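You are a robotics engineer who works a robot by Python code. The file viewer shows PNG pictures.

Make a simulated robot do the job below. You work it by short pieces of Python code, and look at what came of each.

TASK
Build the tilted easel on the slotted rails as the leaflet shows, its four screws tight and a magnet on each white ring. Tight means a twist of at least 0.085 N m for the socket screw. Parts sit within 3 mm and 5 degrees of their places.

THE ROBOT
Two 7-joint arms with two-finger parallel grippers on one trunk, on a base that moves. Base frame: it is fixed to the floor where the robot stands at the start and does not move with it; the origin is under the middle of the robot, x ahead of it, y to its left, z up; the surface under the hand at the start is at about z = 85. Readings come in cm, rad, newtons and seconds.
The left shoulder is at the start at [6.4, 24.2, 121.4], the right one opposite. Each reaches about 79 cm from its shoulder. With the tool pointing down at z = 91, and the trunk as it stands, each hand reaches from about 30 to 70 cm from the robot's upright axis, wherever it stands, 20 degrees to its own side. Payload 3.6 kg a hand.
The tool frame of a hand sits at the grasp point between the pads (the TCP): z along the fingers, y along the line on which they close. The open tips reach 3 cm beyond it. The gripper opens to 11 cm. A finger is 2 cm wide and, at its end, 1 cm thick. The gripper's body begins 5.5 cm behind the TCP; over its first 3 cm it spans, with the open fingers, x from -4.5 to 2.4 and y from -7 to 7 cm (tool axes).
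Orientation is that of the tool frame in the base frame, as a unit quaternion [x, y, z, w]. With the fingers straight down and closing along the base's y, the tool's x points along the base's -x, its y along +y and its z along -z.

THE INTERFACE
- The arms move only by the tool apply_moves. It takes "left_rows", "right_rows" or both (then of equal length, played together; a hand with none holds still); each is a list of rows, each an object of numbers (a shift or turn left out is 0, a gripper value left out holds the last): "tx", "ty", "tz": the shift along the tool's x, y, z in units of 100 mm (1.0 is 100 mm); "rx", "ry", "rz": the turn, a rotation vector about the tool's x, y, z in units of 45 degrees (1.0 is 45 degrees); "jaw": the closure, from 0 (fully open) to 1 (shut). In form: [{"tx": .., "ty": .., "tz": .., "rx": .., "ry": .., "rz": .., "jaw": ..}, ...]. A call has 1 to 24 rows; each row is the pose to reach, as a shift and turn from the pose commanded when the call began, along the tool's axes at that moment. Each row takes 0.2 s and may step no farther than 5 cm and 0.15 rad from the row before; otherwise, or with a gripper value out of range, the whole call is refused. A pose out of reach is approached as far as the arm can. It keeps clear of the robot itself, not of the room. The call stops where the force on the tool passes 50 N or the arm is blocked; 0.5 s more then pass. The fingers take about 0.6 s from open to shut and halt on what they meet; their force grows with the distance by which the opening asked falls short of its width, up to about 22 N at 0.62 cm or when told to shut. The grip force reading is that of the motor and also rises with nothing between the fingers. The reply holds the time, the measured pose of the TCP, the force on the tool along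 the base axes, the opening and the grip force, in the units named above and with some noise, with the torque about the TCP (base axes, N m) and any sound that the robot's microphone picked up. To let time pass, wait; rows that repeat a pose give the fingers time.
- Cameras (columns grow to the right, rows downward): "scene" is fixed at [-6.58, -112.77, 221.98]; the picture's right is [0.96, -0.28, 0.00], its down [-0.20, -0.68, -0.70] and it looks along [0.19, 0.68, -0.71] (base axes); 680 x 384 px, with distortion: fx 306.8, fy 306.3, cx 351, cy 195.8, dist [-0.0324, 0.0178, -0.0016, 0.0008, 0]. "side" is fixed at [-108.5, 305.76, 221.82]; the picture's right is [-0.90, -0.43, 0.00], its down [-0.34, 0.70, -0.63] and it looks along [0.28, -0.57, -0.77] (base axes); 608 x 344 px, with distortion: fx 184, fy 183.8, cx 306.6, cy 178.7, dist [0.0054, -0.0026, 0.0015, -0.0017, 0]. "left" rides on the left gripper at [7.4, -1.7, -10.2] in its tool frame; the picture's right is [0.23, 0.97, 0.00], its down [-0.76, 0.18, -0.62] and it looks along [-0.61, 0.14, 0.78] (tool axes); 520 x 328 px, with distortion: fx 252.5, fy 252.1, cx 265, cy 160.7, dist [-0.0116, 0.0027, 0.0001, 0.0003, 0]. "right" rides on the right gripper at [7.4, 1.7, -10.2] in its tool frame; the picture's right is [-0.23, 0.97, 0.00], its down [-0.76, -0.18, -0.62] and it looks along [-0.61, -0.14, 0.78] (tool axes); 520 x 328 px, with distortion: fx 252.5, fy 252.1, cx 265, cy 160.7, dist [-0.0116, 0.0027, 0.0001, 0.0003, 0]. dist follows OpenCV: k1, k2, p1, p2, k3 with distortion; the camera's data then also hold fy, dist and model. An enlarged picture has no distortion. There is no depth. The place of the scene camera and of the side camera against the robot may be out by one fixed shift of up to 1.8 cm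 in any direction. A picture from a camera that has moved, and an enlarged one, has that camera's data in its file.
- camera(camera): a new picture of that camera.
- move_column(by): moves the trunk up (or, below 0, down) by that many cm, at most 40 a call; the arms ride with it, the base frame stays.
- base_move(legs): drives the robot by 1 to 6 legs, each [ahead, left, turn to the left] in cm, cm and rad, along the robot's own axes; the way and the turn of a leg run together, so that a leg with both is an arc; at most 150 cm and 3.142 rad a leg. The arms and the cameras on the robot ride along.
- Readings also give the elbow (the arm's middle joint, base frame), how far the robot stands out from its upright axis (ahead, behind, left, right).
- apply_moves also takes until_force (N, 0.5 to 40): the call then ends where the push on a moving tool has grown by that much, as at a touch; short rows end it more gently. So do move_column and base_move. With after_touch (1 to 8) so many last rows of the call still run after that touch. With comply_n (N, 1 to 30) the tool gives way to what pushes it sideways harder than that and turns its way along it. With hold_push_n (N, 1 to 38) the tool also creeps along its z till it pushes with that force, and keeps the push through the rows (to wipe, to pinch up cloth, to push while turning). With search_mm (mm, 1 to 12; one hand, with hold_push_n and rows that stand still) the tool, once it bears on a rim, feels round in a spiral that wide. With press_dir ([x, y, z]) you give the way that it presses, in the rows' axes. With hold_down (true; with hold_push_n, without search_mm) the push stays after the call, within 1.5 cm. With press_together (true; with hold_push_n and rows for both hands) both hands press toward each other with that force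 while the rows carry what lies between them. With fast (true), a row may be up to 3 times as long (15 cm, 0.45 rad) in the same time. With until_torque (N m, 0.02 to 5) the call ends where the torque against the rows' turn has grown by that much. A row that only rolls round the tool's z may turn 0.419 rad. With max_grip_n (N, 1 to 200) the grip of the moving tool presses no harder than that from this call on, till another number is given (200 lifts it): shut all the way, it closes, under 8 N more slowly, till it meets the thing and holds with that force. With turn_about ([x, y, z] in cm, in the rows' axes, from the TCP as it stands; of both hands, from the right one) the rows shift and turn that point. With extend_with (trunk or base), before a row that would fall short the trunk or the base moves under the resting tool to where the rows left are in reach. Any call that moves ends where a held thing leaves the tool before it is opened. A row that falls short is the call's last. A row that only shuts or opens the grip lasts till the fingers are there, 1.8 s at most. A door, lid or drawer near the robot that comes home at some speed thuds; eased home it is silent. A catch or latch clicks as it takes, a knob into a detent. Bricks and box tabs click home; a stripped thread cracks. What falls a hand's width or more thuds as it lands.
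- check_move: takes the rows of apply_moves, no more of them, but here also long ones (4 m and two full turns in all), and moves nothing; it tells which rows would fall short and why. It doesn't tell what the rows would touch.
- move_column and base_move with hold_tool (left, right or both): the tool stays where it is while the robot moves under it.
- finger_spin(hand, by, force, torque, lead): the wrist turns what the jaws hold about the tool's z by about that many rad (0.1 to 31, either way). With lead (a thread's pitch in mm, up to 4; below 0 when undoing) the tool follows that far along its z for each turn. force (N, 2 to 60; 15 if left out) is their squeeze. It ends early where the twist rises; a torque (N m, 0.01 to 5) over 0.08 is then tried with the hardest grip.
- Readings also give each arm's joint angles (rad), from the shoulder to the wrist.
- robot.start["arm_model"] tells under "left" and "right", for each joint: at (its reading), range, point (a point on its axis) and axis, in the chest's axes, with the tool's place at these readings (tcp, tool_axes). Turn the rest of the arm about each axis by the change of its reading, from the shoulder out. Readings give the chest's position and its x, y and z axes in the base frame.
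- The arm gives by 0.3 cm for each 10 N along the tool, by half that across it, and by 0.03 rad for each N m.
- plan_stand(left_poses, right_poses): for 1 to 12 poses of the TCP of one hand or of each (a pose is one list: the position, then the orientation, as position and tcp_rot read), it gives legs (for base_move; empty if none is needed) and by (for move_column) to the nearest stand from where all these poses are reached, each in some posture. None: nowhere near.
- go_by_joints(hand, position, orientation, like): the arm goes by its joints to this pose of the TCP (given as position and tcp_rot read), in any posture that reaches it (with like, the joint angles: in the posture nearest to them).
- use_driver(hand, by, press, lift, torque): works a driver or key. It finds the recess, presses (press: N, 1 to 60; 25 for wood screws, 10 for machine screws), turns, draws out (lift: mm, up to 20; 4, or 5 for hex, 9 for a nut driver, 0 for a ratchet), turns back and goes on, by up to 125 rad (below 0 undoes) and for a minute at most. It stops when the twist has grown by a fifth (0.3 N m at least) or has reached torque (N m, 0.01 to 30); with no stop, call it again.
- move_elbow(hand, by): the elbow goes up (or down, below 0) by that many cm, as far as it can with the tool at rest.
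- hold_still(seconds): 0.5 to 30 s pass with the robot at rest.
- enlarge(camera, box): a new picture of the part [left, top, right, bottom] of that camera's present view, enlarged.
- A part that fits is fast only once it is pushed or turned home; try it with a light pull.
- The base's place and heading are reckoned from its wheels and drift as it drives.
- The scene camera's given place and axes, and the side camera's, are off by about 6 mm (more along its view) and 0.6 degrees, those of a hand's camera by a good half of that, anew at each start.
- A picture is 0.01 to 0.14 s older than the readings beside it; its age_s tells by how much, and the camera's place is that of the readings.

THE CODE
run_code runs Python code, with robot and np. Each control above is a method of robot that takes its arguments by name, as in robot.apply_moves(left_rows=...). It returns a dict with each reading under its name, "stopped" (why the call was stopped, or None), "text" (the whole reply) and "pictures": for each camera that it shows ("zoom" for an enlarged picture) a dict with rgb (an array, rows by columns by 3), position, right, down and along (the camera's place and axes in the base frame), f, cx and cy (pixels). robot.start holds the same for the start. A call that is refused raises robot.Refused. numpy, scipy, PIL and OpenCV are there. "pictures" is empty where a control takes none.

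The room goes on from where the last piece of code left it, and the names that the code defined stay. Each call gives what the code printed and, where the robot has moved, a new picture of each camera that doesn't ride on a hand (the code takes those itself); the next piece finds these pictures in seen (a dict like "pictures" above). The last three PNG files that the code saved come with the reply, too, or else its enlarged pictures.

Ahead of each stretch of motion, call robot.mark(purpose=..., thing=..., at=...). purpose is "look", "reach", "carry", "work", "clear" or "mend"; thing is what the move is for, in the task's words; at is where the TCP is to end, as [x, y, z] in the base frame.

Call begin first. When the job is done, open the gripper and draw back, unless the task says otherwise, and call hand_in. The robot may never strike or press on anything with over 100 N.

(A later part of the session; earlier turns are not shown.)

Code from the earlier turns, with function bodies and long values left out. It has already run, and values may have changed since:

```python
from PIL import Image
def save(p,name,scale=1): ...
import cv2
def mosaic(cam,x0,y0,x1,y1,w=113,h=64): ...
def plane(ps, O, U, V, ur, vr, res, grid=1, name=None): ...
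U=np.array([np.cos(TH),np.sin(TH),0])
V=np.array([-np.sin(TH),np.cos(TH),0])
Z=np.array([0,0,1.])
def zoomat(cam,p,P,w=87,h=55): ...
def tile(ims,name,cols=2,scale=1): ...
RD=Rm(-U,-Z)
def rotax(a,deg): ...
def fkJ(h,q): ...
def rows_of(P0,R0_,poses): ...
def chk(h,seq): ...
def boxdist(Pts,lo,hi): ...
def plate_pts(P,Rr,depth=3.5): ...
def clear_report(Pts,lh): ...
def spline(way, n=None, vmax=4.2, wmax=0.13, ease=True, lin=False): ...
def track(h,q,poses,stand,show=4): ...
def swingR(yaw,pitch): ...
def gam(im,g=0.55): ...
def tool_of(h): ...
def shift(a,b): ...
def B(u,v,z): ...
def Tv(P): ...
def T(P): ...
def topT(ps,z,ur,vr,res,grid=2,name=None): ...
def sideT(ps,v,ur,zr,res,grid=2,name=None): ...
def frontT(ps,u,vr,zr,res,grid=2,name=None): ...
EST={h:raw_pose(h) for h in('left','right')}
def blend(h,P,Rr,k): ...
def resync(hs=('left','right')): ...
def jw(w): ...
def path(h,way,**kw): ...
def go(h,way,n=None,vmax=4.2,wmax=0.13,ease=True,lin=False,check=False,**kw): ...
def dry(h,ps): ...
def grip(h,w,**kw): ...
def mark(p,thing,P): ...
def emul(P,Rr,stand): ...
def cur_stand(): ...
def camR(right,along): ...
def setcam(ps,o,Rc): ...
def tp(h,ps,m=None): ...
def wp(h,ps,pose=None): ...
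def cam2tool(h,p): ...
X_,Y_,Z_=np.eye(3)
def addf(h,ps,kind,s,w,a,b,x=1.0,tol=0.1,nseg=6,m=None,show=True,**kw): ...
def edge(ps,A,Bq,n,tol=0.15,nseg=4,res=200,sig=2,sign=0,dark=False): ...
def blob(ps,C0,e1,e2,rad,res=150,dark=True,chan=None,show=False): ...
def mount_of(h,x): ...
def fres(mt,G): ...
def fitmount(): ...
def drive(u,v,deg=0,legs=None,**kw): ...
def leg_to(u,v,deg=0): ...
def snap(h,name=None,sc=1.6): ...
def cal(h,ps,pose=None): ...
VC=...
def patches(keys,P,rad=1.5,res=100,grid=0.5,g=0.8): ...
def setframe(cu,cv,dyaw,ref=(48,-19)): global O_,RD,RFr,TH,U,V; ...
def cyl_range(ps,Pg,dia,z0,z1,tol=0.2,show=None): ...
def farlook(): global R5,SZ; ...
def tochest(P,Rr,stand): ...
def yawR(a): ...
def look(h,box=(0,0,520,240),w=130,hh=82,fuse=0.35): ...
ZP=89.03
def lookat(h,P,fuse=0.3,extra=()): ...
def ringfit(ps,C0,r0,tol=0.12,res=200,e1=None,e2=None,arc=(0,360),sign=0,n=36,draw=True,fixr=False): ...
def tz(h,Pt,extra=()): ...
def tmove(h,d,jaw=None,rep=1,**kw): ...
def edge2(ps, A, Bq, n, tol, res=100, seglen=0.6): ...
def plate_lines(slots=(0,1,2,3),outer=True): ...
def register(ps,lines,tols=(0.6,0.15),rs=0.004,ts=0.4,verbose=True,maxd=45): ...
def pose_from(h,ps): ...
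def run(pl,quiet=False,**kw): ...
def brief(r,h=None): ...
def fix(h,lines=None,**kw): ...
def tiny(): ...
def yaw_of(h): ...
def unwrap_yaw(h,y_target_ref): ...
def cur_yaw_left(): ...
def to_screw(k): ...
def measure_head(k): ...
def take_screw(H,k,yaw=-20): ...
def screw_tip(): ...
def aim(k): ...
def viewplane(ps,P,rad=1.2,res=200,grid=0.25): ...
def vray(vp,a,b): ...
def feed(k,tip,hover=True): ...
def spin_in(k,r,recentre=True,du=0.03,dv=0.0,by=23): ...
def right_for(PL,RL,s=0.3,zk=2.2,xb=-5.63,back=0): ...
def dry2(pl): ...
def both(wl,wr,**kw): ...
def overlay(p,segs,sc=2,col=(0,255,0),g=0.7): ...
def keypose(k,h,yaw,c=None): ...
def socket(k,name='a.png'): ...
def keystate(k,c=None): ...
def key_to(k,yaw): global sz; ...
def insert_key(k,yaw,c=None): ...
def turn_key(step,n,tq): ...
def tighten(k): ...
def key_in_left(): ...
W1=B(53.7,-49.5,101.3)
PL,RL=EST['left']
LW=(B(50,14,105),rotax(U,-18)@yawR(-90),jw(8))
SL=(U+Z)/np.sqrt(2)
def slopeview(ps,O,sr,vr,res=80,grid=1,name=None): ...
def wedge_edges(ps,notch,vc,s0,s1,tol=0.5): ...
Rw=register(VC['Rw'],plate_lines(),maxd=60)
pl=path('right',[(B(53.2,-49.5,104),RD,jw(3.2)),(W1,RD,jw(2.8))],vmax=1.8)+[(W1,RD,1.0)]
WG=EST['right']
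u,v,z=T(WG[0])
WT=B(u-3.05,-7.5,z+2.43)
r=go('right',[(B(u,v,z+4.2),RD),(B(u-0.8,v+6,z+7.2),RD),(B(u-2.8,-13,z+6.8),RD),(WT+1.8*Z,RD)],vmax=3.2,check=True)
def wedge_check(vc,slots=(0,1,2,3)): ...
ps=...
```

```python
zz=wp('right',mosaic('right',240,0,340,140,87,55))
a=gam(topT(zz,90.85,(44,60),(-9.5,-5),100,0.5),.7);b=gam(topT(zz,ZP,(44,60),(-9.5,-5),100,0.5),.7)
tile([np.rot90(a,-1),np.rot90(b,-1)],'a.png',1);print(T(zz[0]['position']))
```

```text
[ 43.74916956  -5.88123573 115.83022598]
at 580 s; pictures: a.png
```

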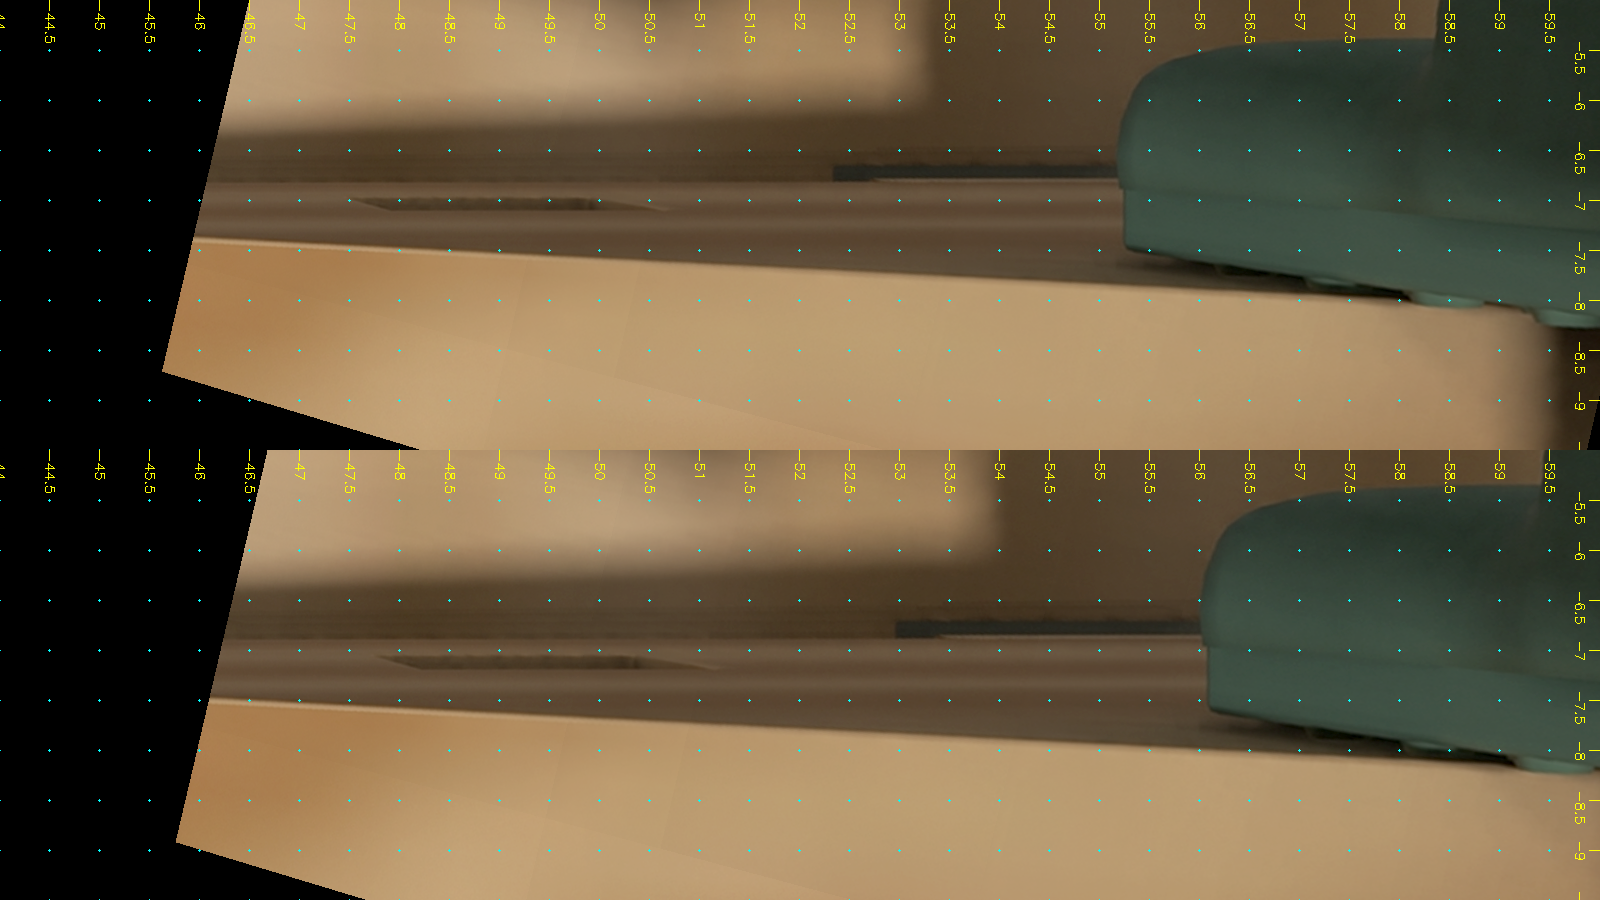

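```python
Rg=rotax(V,-0.09)@RD;print(Tv(Rg[:,2]))
r=go('right',[(B(50.67,-7.495,105.2),Rg),(B(50.67,-7.495,103.25),Rg)],vmax=0.3,lin=True,ease=False,until_force=9)
ps,Lv=wedge_check(-7.5,(2,3))
```

```text
[ 0.0015708  -0.         -0.99999877]
t=582.1 stopped=stopped in row 8 (right hand): the force on the tool changed by as much as was asked; the commanded pose now lies on the row's line, as far along as the tool got
  right T[ 50.79  -7.31 103.77] z[ 0.004 -0.002 -1.   ] x[-1.     0.001 -0.004] F[-0.1 -0.3 -0.6] M[-0.04  0.09  0.02] w=1.46 g=21.8 q=[ 1.82  0.04 -1.61  1.48  2.28 -1.88  2.05]
  stopped in row 8 (right hand): the force on the tool changed by as much as was asked; the commanded pose now lies on the row's line, as far along as the tool got
reg n=72 inl=72 med=0.002 dt [-0.011 -0.108  0.022] dr [0.04 0.18 0.11] sd [0.052 0.036 0.028] [0.06 0.08 0.05]
tool [ 50.746  -7.397 103.769] z [ 0.001 -0.001 -1.   ] x [-1.     -0.0009 -0.001 ]
reg n=54 inl=53 med=0.004 dt [ 0.019  0.155 -0.046] dr [-0.05  0.03  0.07] sd [0.111 0.017 0.028] [0.04 0.1  0.1 ]
left cam [ 48.35937306  24.17980306 112.14609512]
at 582 s; pictures: scene, side, a.png, b.png
```

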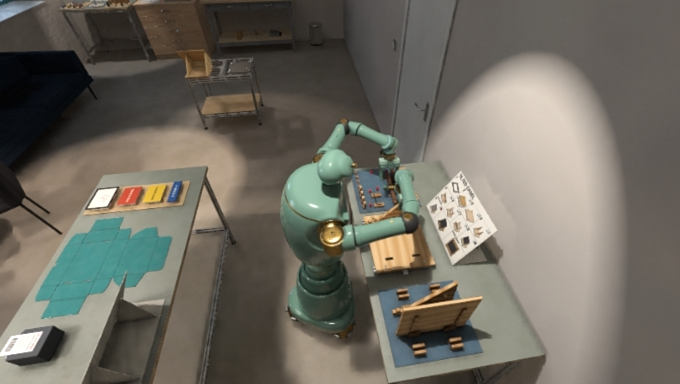

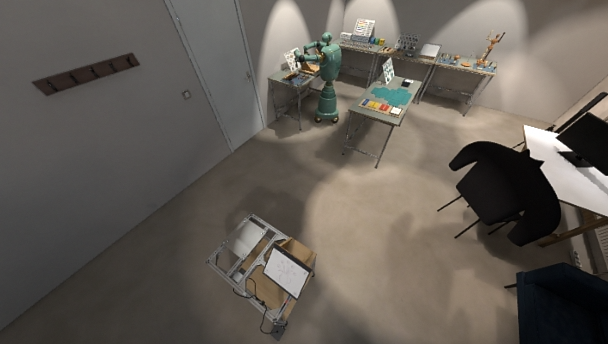

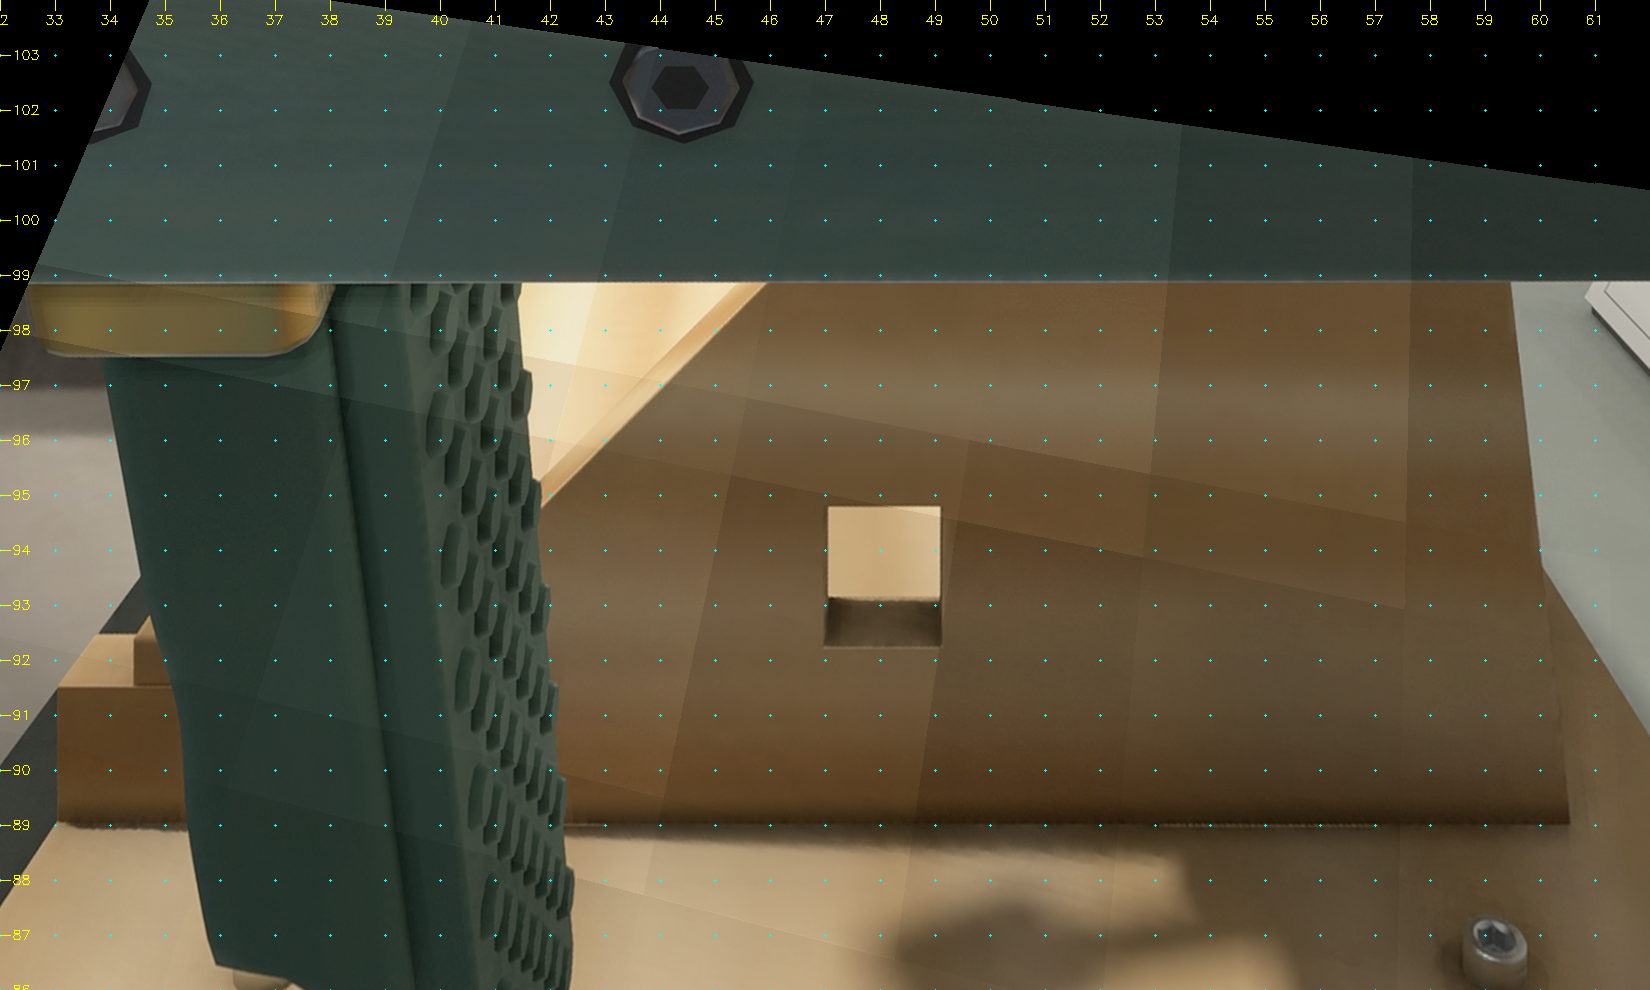

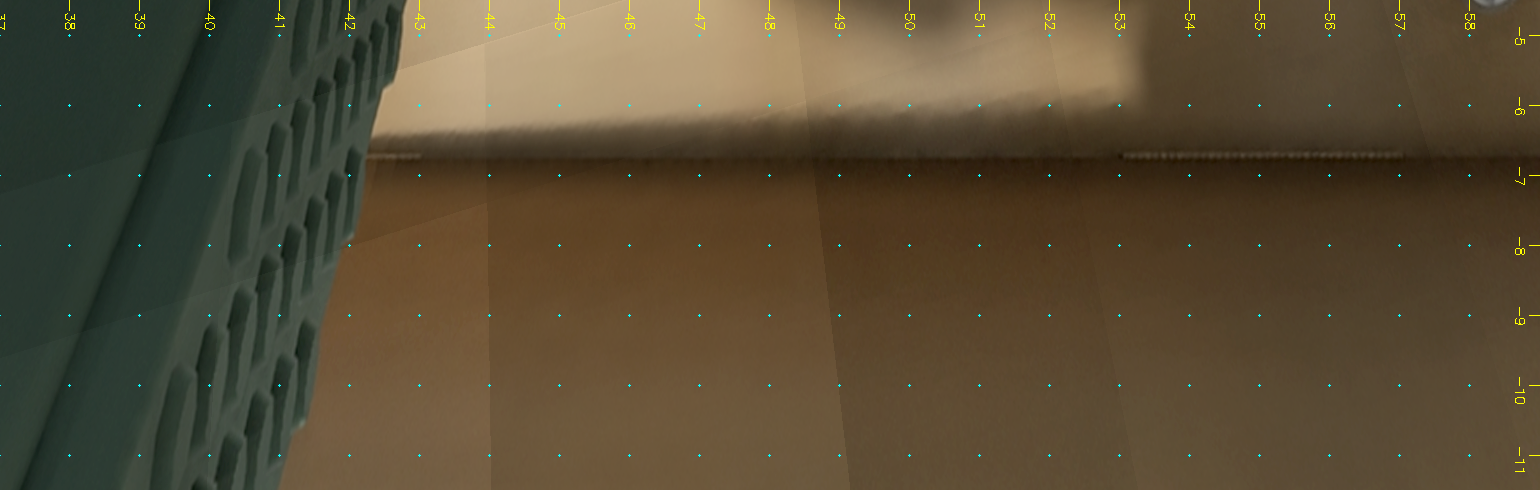

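```python
p=snap('left','a.png');p2=snap('right','b.png')
s=robot.camera(camera='scene')['pictures']['scene'];save(s,'c.png',2)
```

```text
at 582 s; pictures: a.png, b.png, c.png
```

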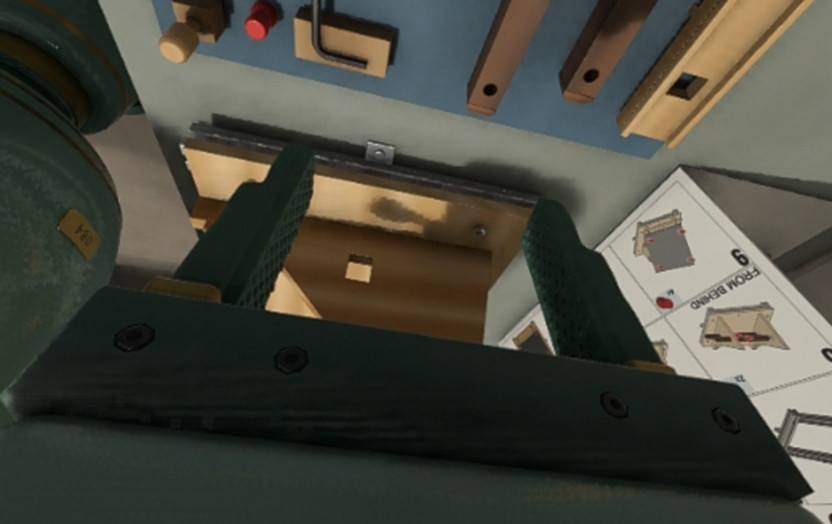

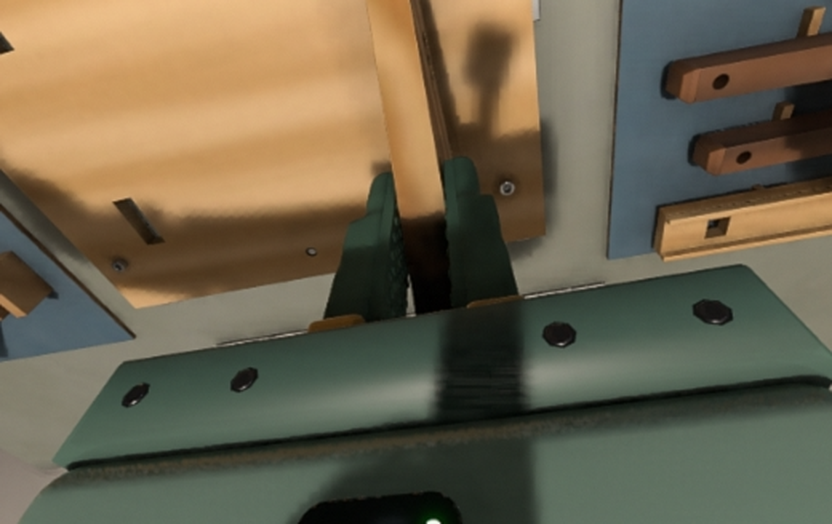

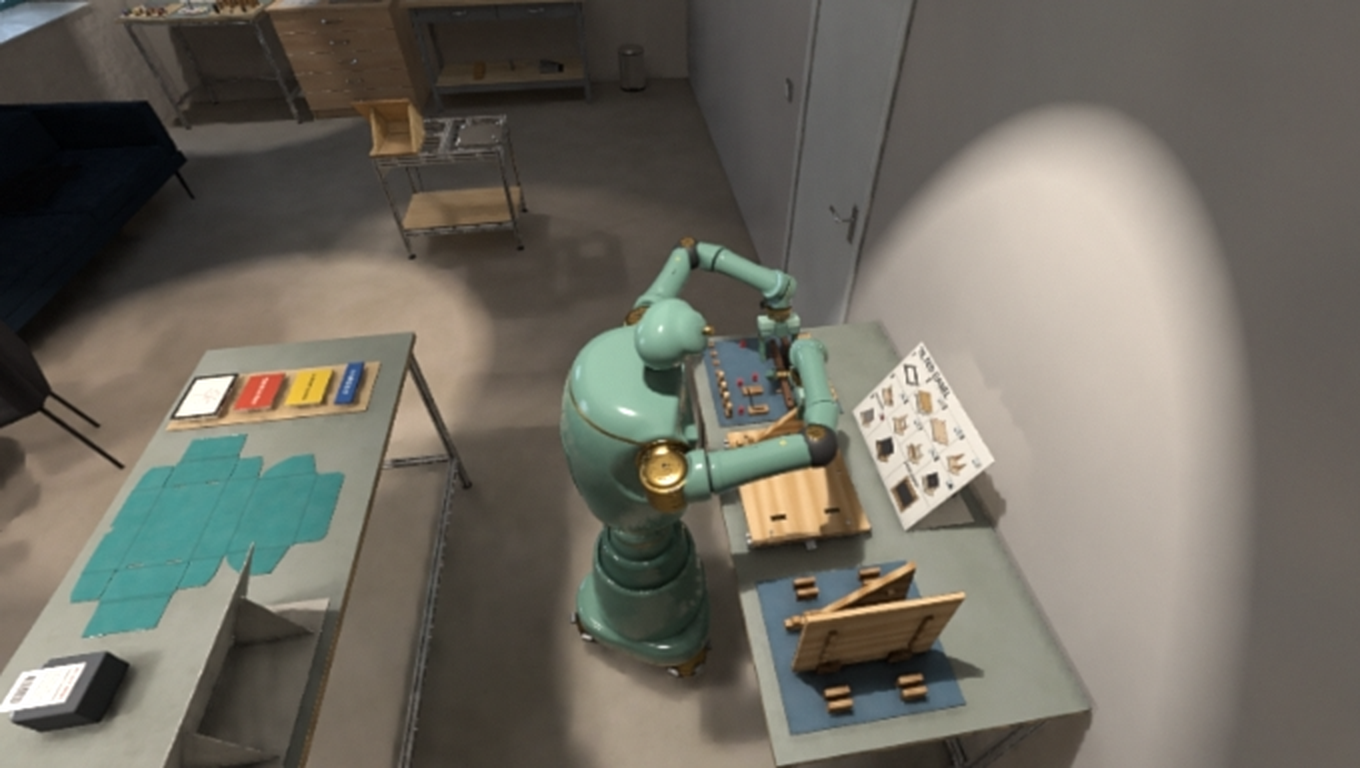

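```python
P0=T(EST['right'][0]);print(P0)
mark('clear','first side',B(49.6,-8,109))
ps=[(EST['right'][0],EST['right'][1],jw(3.6))]*1
r=run({'right':ps},quiet=True)
mark('reach','second side',B(52.5,-57.4,107.5))
way=[(B(50.3,P0[1],106.2),RD,jw(3.6)),(B(49.6,P0[1]-1.0,109.0),RD),(B(50,-20,109.8),RD),(B(52,-50,109.3),RD),(B(52.5,-57.4,107.5),RD,jw(3.8))]
r=go('right',way,check=True)
Rw2=look('right',(0,0,520,260));VC['Rw2']=Rw2
p=snap('right','a.png')
Image.fromarray(gam(slopeview(Rw2,B(42.6,0,90.07),(0,27),(-70,-52),36,1),.7)).save('b.png')
e=wedge_edges(Rw2,(42.6,90.07),-57.53,3,16)
```

```text
[ 50.74563051  -7.39689339 103.76860436]
t=586.0 stopped=None
  right T[ 51.96 -57.47 107.41] z[ 0.002  0.002 -1.   ] x[-1.     0.005 -0.002] F[ 0.2 -0.1  0.6] M[0.02 0.02 0.01] w=3.72 g=0.1 q=[ 1.84  1.28 -1.51  1.69  2.4  -2.18  1.18]
edge [45.5 47.  48.6 50.1 51.6 53.1] [-57.28  -56.803 -56.779 -56.78  -56.781 -56.432]
edge [45.5 47.  48.6 50.1 51.6 53.1] [-58.78  -58.262 -58.26  -58.257 -58.259 -58.256]
at 586 s; pictures: scene, side, a.png, b.png
```

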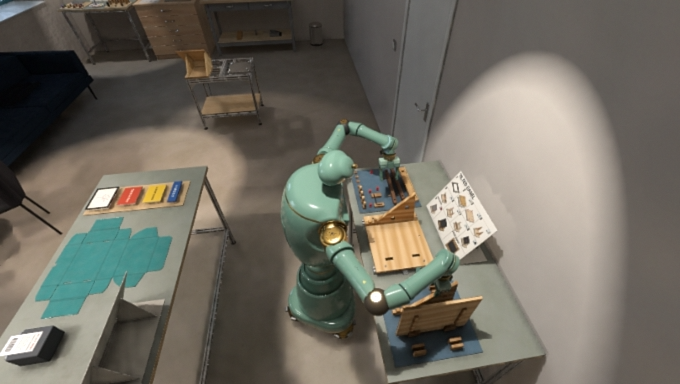

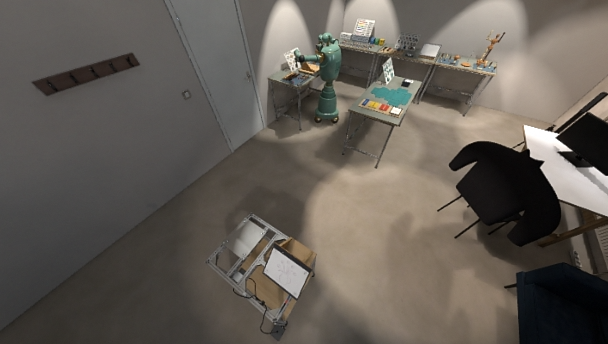

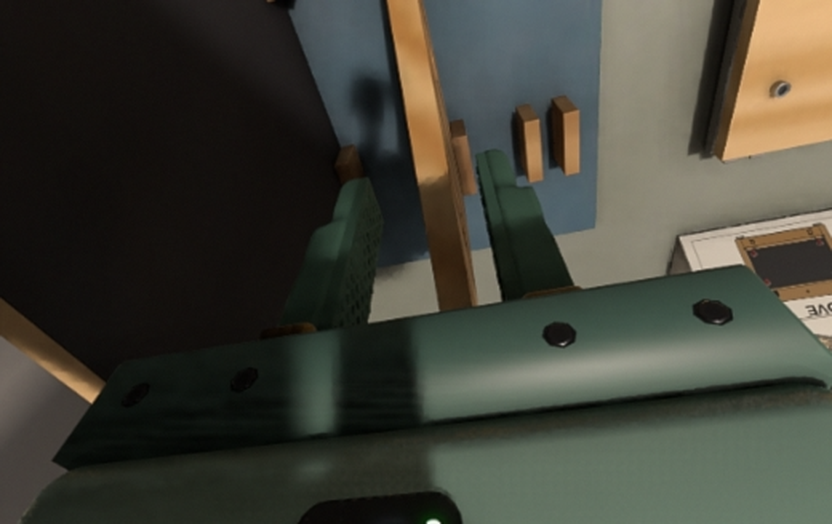

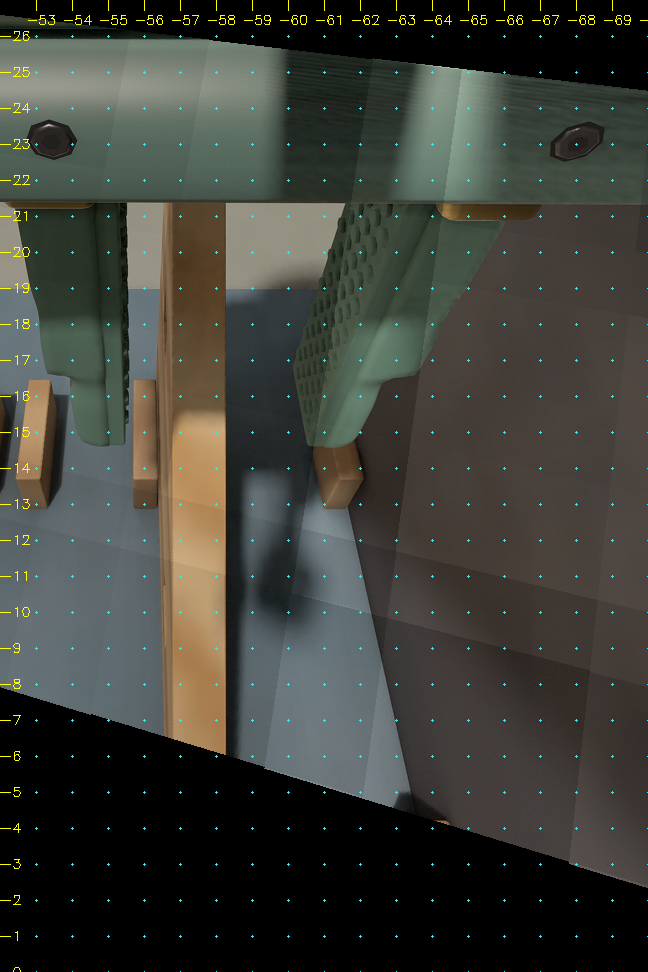

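```python
pt=tp('right',[p])[0]
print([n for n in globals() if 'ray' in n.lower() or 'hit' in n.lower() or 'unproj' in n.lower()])
def rayd(p,x,y):
    K=np.array([[p['f'],0,p['cx']],[0,p.get('fy',p['f']),p['cy']],[0,0,1.]])
    d=p.get('dist');d=np.zeros(5) if d is None else np.array(d,float)
    n=cv2.undistortPoints(np.array([[[x,y]]],float),K,d)[0,0]
    v=n[0]*np.array(p['right'])+n[1]*np.array(p['down'])+np.array(p['along']);return v/np.linalg.norm(v)
def hitp(p,x,y,O,n):
    d=rayd(p,x,y);o=np.array(p['position']);return o+d*((np.array(O)-o)@n)/(d@n)
for x,y in [(125,362),(745,265),(55,465),(830,385)]:
    print((x,y),'z=-5.5',hitp(pt,x/1.6,y/1.6,[0,0,-5.5],np.array([0,0,1.])).round(2),'x=2.4',hitp(pt,x/1.6,y/1.6,[2.4,0,0],np.array([1,0,0.])).round(2))
pw=wp('right',[p])[0]
for x,y in [(0,298),(105,380),(0,335),(85,400)]:
    print((x,y),T(hitp(pw,x/1.6,y/1.6,B(0,0,109.5),Z)).round(2))
for x,y in [(292,12),(338,145)]:
    print((x,y),T(hitp(pw,x/1.6,y/1.6,B(0,-65.75,0),V)).round(2))
tiny()
```

```text
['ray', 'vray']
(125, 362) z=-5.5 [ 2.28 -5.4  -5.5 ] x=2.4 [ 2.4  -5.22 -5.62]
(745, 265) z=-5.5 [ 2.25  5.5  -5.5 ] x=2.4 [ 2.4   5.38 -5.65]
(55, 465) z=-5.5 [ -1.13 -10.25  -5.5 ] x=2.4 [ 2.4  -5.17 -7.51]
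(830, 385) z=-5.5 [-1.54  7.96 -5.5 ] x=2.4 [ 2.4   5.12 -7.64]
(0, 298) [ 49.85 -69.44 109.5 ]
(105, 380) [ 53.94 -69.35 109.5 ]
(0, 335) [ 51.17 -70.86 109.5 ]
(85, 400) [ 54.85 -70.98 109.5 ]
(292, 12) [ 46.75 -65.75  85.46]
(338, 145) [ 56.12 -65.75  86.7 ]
at 586 s; pictures: none, as the robot has not moved
```

```python
G2=np.array([53.7,-57.52,101.3])
mark('reach','second side',B(*G2))
r=go('right',[(B(*G2),RD,jw(2.8))],vmax=2.0,until_force=8)
if r['stopped'] is None:
    Pg=EST['right']
    r=run({'right':[(Pg[0],Pg[1],1.0)]})
    g2=look('right',(130,0,380,200),87,55,fuse=0.3)
    e=wedge_edges(g2,(42.6,90.07),-57.53,5,13)
    print(T(EST['right'][0]))
    snap('right','a.png')
```

```text
t=588.9 stopped=None
  right T[ 53.73 -57.46 101.21] z[ 0.002  0.    -1.   ] x[-1.     0.005 -0.002] F[-0.1 -0.   0.3] M[0.02 0.01 0.02] w=2.86 g=0.1 q=[ 1.68  1.24 -1.5   1.64  2.21 -1.97  1.05]
t=589.5 stopped=None
  right T[ 53.67 -57.45 101.26] z[ 0.002  0.    -1.   ] x[-1.     0.005 -0.002] F[0.5 0.2 0.1] M[-0.02  0.01  0.02] w=1.48 g=22.0 q=[ 1.68  1.24 -1.5   1.64  2.21 -1.97  1.05]
  right_mean force: [0.45, 0.1, -0.19]
edge [46.6 47.5 48.5 49.4 50.4 51.3] [-57.28  -57.28  -56.78  -56.775 -56.798 -56.309]
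edge [46.6 47.5 48.5 49.4 50.4 51.3] [-58.78  -58.258 -58.255 -58.241 -58.251 -58.252]
[ 53.72340505 -57.49990282 101.25387204]
at 590 s; pictures: scene, side, a.png
```

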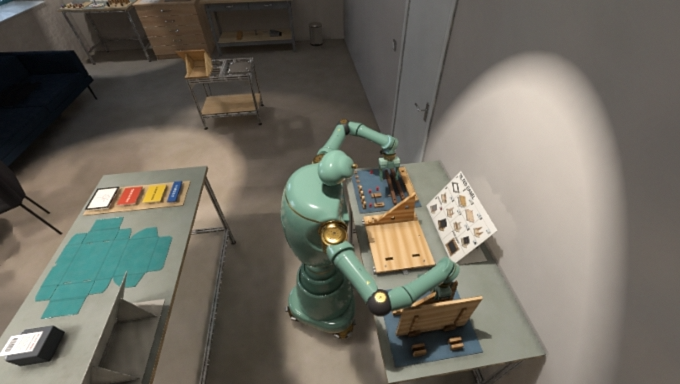

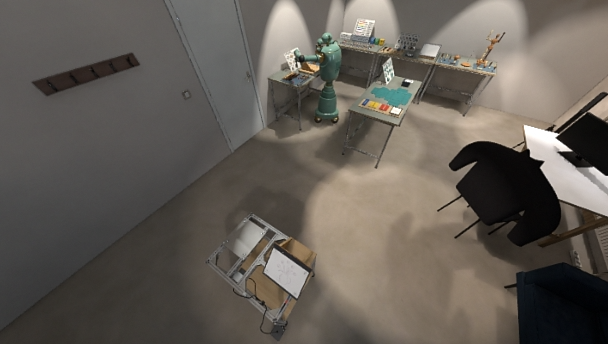

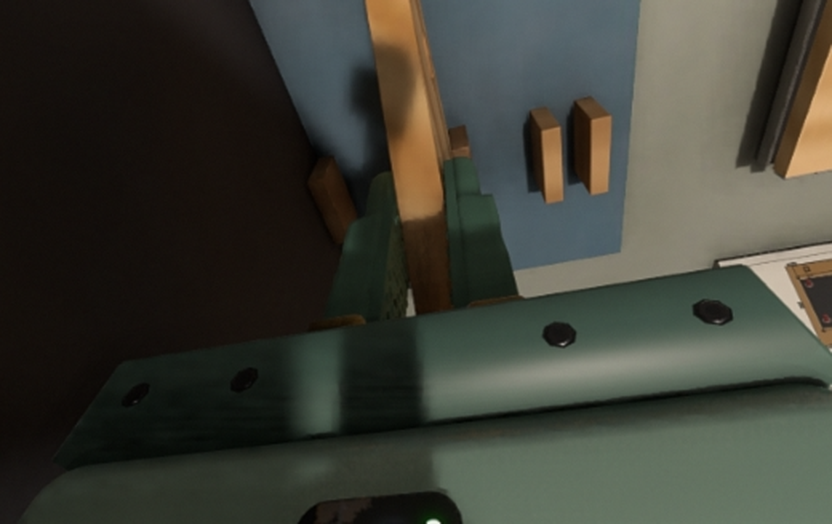

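```python
g=T(EST['right'][0]);TG2=np.array([g[0]-3.05,-30.5,g[2]+2.43]);print(TG2)
mark('carry','second side',B(*TG2))
way=[(B(g[0],g[1],g[2]+3.5),RD),(B(g[0]-0.3,g[1]+1.2,g[2]+6.3),RD),(B(g[0]-2,-44,g[2]+7),RD),(B(TG2[0],-32,g[2]+6.3),RD),(B(TG2[0],-30.5,TG2[2]+1.8),RD)]
r=go('right',way,vmax=2.8,check=True)
ps=fix('right',lines=plate_lines((2,3)),maxd=60)
e=wedge_edges(ps,(39.55+T(EST['right'][0])[0]-TG2[0],92.5+T(EST['right'][0])[2]-TG2[2]),-30.5,5,13)
sc=robot.camera(camera='scene')['pictures']['scene']
S2=[zoomat('scene',sc,B(u,-30.5,90),113,64) for u in (48,)]
save(S2[0],'a.png',1.5)
snap('right','b.png')
Image.fromarray(gam(topT(ps,ZP,(36,60),(-36,-25),45,1),.7)).save('c.png')
```

```text
[ 50.67340505 -30.5        103.68387204]
t=592.8 stopped=None
  right T[ 50.98 -30.49 105.43] z[ 0.  0. -1.] x[-1.     0.005  0.   ] F[ 0.7  0.2 -1.5] M[0.   0.   0.03] w=1.47 g=21.8 q=[ 1.87  0.74 -1.6   1.95  2.35 -1.96  1.84]
reg n=48 inl=46 med=0.002 dt [ 0.095 -0.107 -0.06 ] dr [0.04 0.04 0.19] sd [0.137 0.068 0.054] [0.12 0.22 0.09]
tool [ 50.993 -30.567 105.377] z [-0.0007  0.0006 -1.    ] x [-1.      0.0005  0.0007]
edge [43.9 44.8 45.8 46.7 47.6 48.6] [-30.25  -30.25  -29.48  -29.604 -29.41  -29.277]
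edge [43.9 44.8 45.8 46.7 47.6 48.6] [-31.75  -31.34  -31.341 -31.293 -31.338 -31.333]
at 593 s; pictures: scene, side, a.png, b.png, c.png
```

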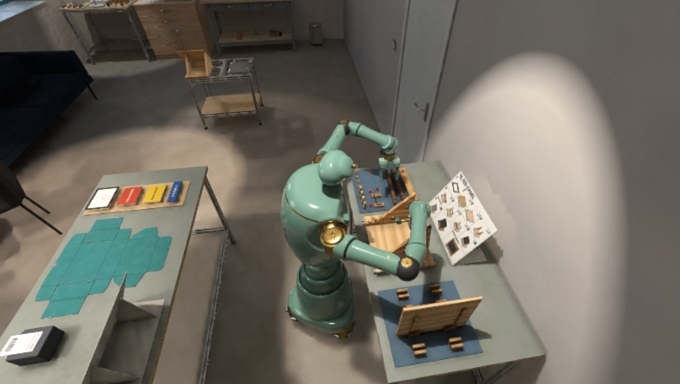

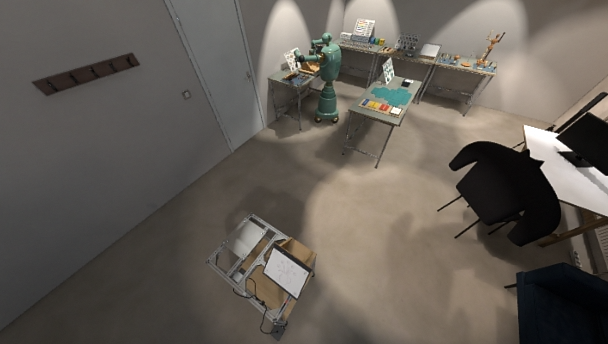

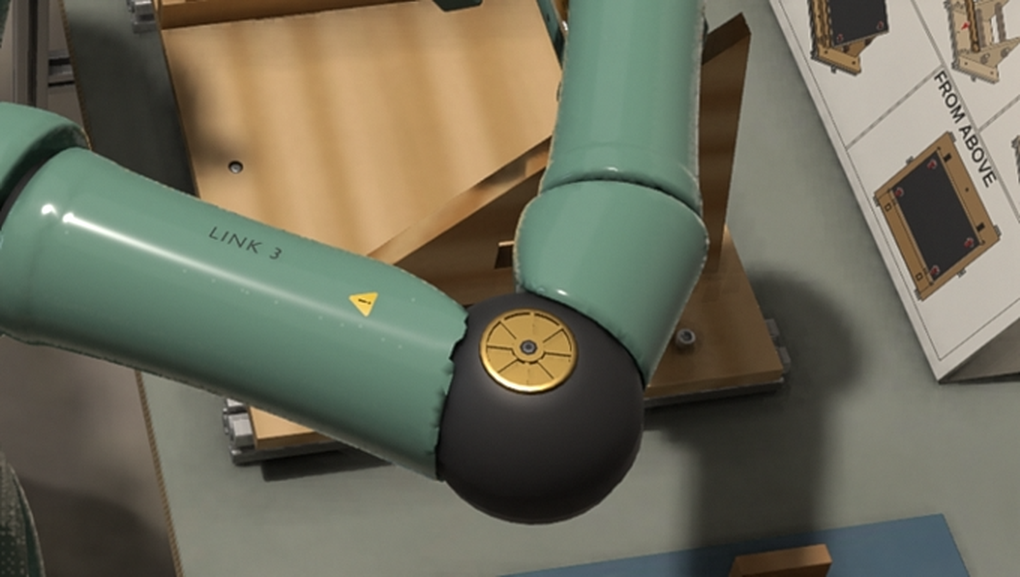

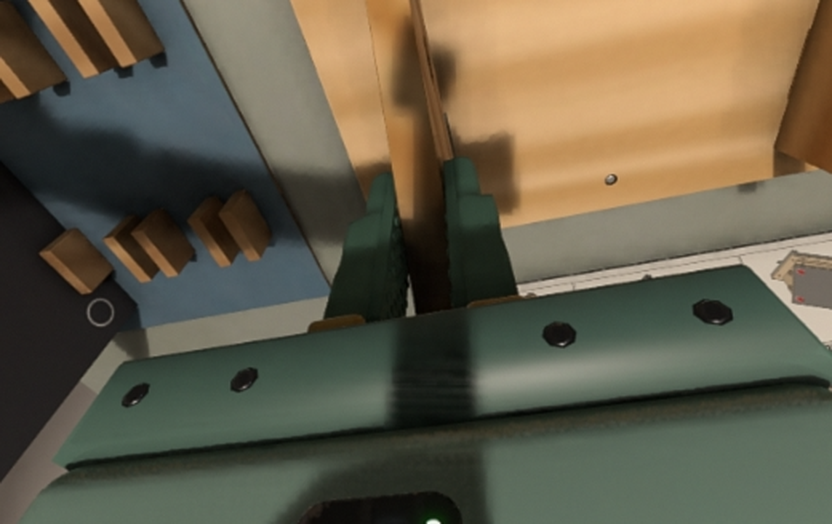

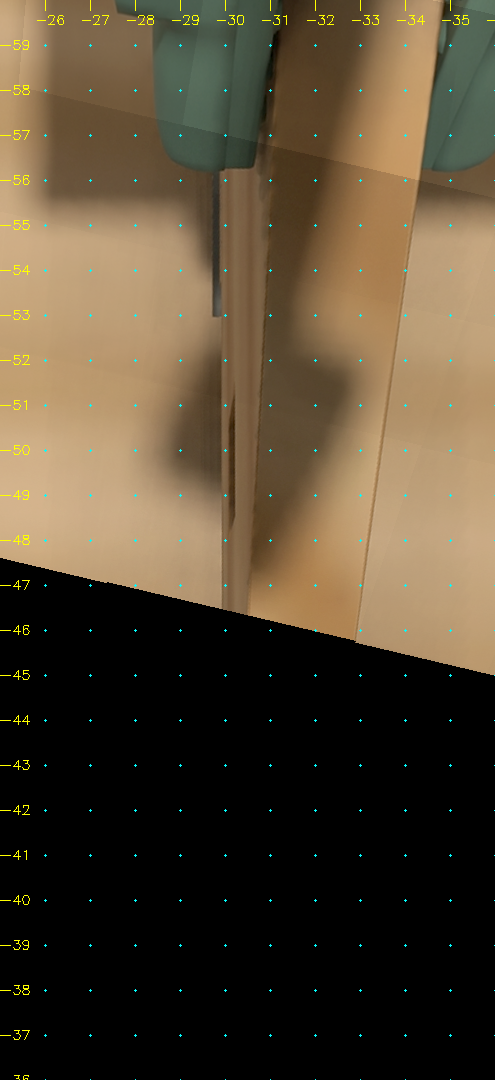

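```python
t1=tp('right',VC['Rv']);t2=tp('right',ps)
print(T(pose_from('right',VC['Rv'])[0]))
ims=[]
for t in (t1,t2):
    im=plane(t,np.array([0,0,0.]),Y_,X_,(-2.5,2.0),(-1,5),100,0.5)  # placeholder plane z=0
    ims.append(gam(im,.7))
ims2=[]
for t in (t1,t2):
    im=plane(t,np.array([0,0,12.]),Y_,X_,(-1,2.0),(-3,6),100,0.5)
    ims2.append(gam(im,.7))
tile(ims,'a.png');tile(ims2,'b.png')
```

```text
[ 50.74563051  -7.39689339 103.76860436]
at 593 s; pictures: a.png, b.png
```

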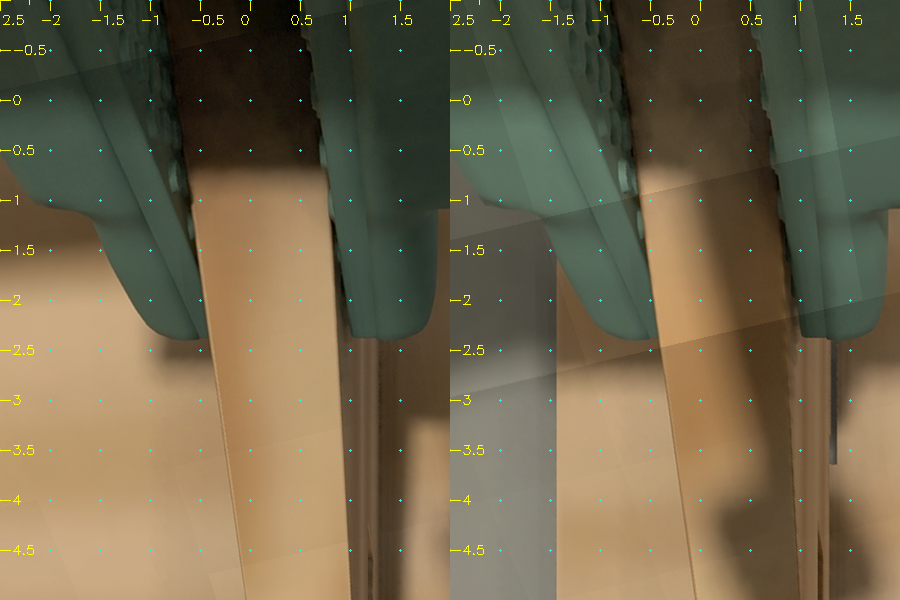

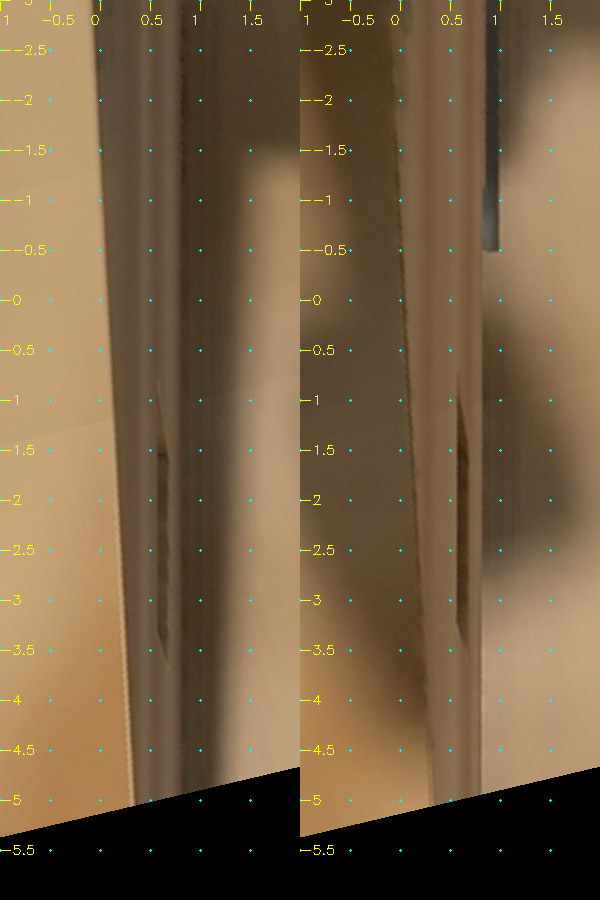

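```python
mark('carry','second side',B(50.66,-30.49,103.65))
r=go('right',[(B(50.68,-30.49,105.1),RD),(B(50.66,-30.49,103.4),RD)],vmax=0.3,lin=True,ease=False,until_force=9)
ps=fix('right',lines=plate_lines((2,3)),maxd=60)
snap('right','b.png')
Image.fromarray(gam(topT(ps,ZP,(46,60),(-36,-25),60,1),.7)).save('c.png')
```

```text
t=594.6 stopped=stopped in row 7 (right hand): the force on the tool changed by as much as was asked; the commanded pose now lies on the row's line, as far along as the tool got
  right T[ 50.61 -30.23 104.67] z[ 0.004 -0.004 -1.   ] x[-1.     0.001 -0.004] F[ 0.7  0.3 -1.4] M[-0.04 -0.08  0.04] w=1.47 g=22.0 q=[ 1.86  0.74 -1.61  1.97  2.32 -1.94  1.86]
  stopped in row 7 (right hand): the force on the tool changed by as much as was asked; the commanded pose now lies on the row's line, as far along as the tool got
reg n=47 inl=45 med=0.002 dt [-0.027 -0.106 -0.072] dr [-0.03  0.03  0.13] sd [0.135 0.065 0.054] [0.11 0.21 0.09]
tool [ 50.583 -30.322 104.595] z [ 0.0037 -0.0043 -1.    ] x [-1.     -0.0013 -0.0036]
at 595 s; pictures: scene, side, b.png, c.png
```

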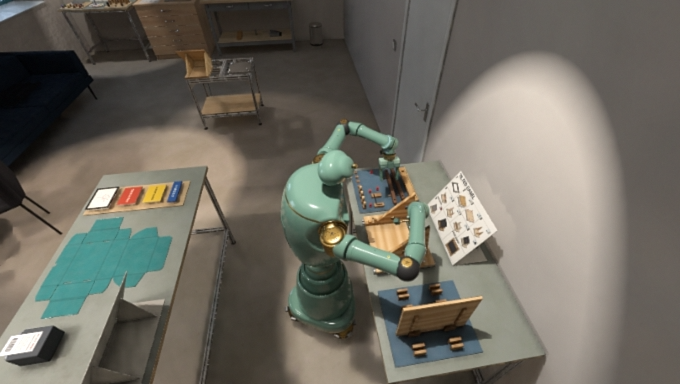

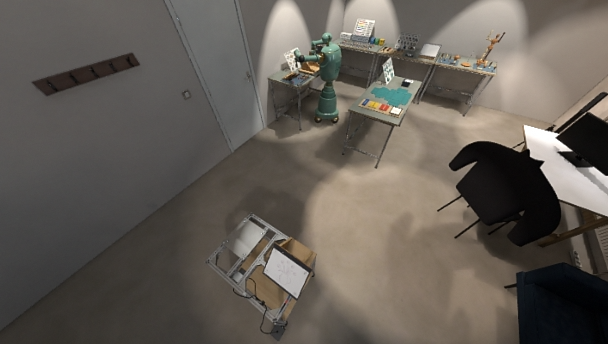

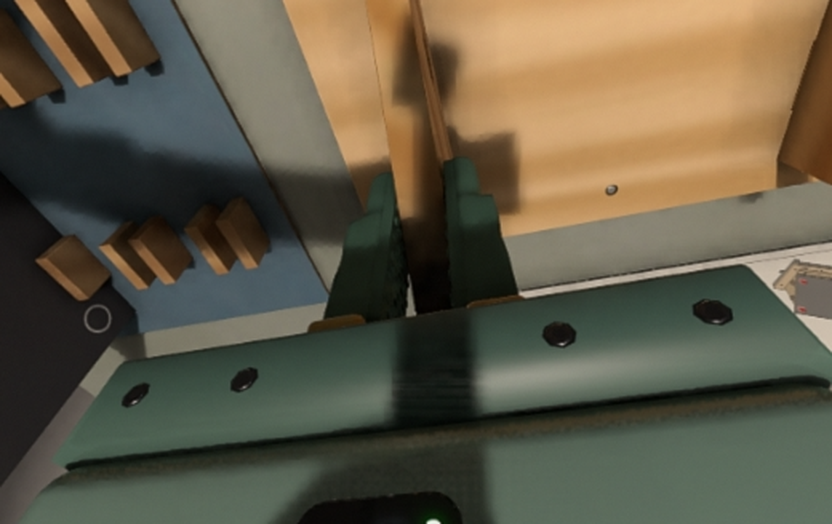

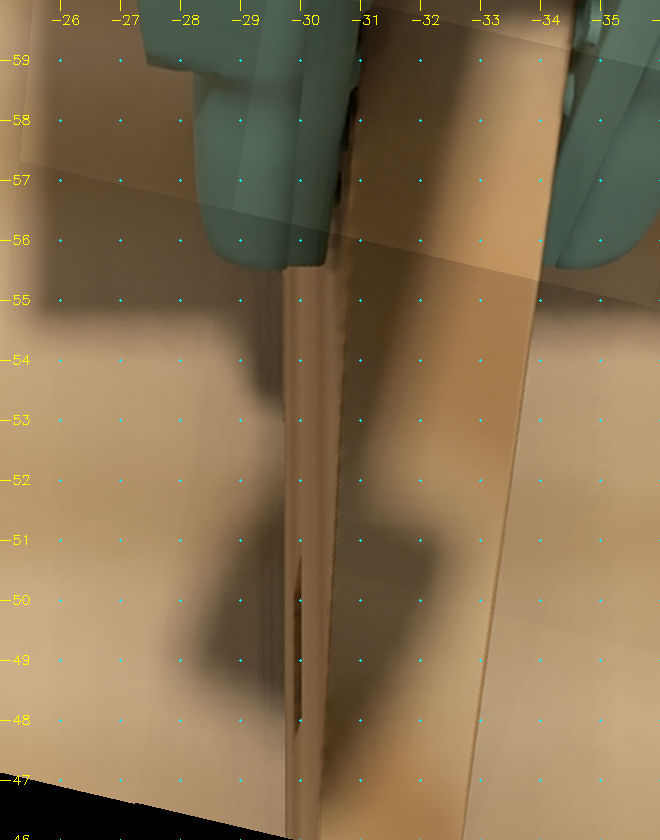

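```python
r=go('right',[(B(50.64,-30.46,104.55),RD),(B(50.66,-30.47,103.4),RD)],vmax=0.25,lin=True,ease=False,until_force=12)
ps=fix('right',lines=plate_lines((2,3)),maxd=60)
Image.fromarray(gam(topT(ps,ZP,(46,60),(-36,-25),60,1),.7)).save('c.png')
```

```text
t=596.1 stopped=None
  right T[ 50.71 -30.46 103.72] z[-0.006  0.004 -1.   ] x[-1.     0.001  0.006] F[ 2.  -0.1  2.5] M[-0.08  0.02  0.01] w=1.47 g=22.0 q=[ 1.83  0.75 -1.6   1.96  2.3  -1.92  1.84]
reg n=45 inl=41 med=0.002 dt [ 1.527 -0.795 -1.749] dr [0.29 0.07 0.09] sd [0.151 0.085 0.111] [0.14 0.23 0.11]
tool [ 52.182 -31.202 101.666] z [-0.0018  0.0054 -1.    ] x [-1.     -0.0014  0.0018]
at 596 s; pictures: scene, side, c.png
```

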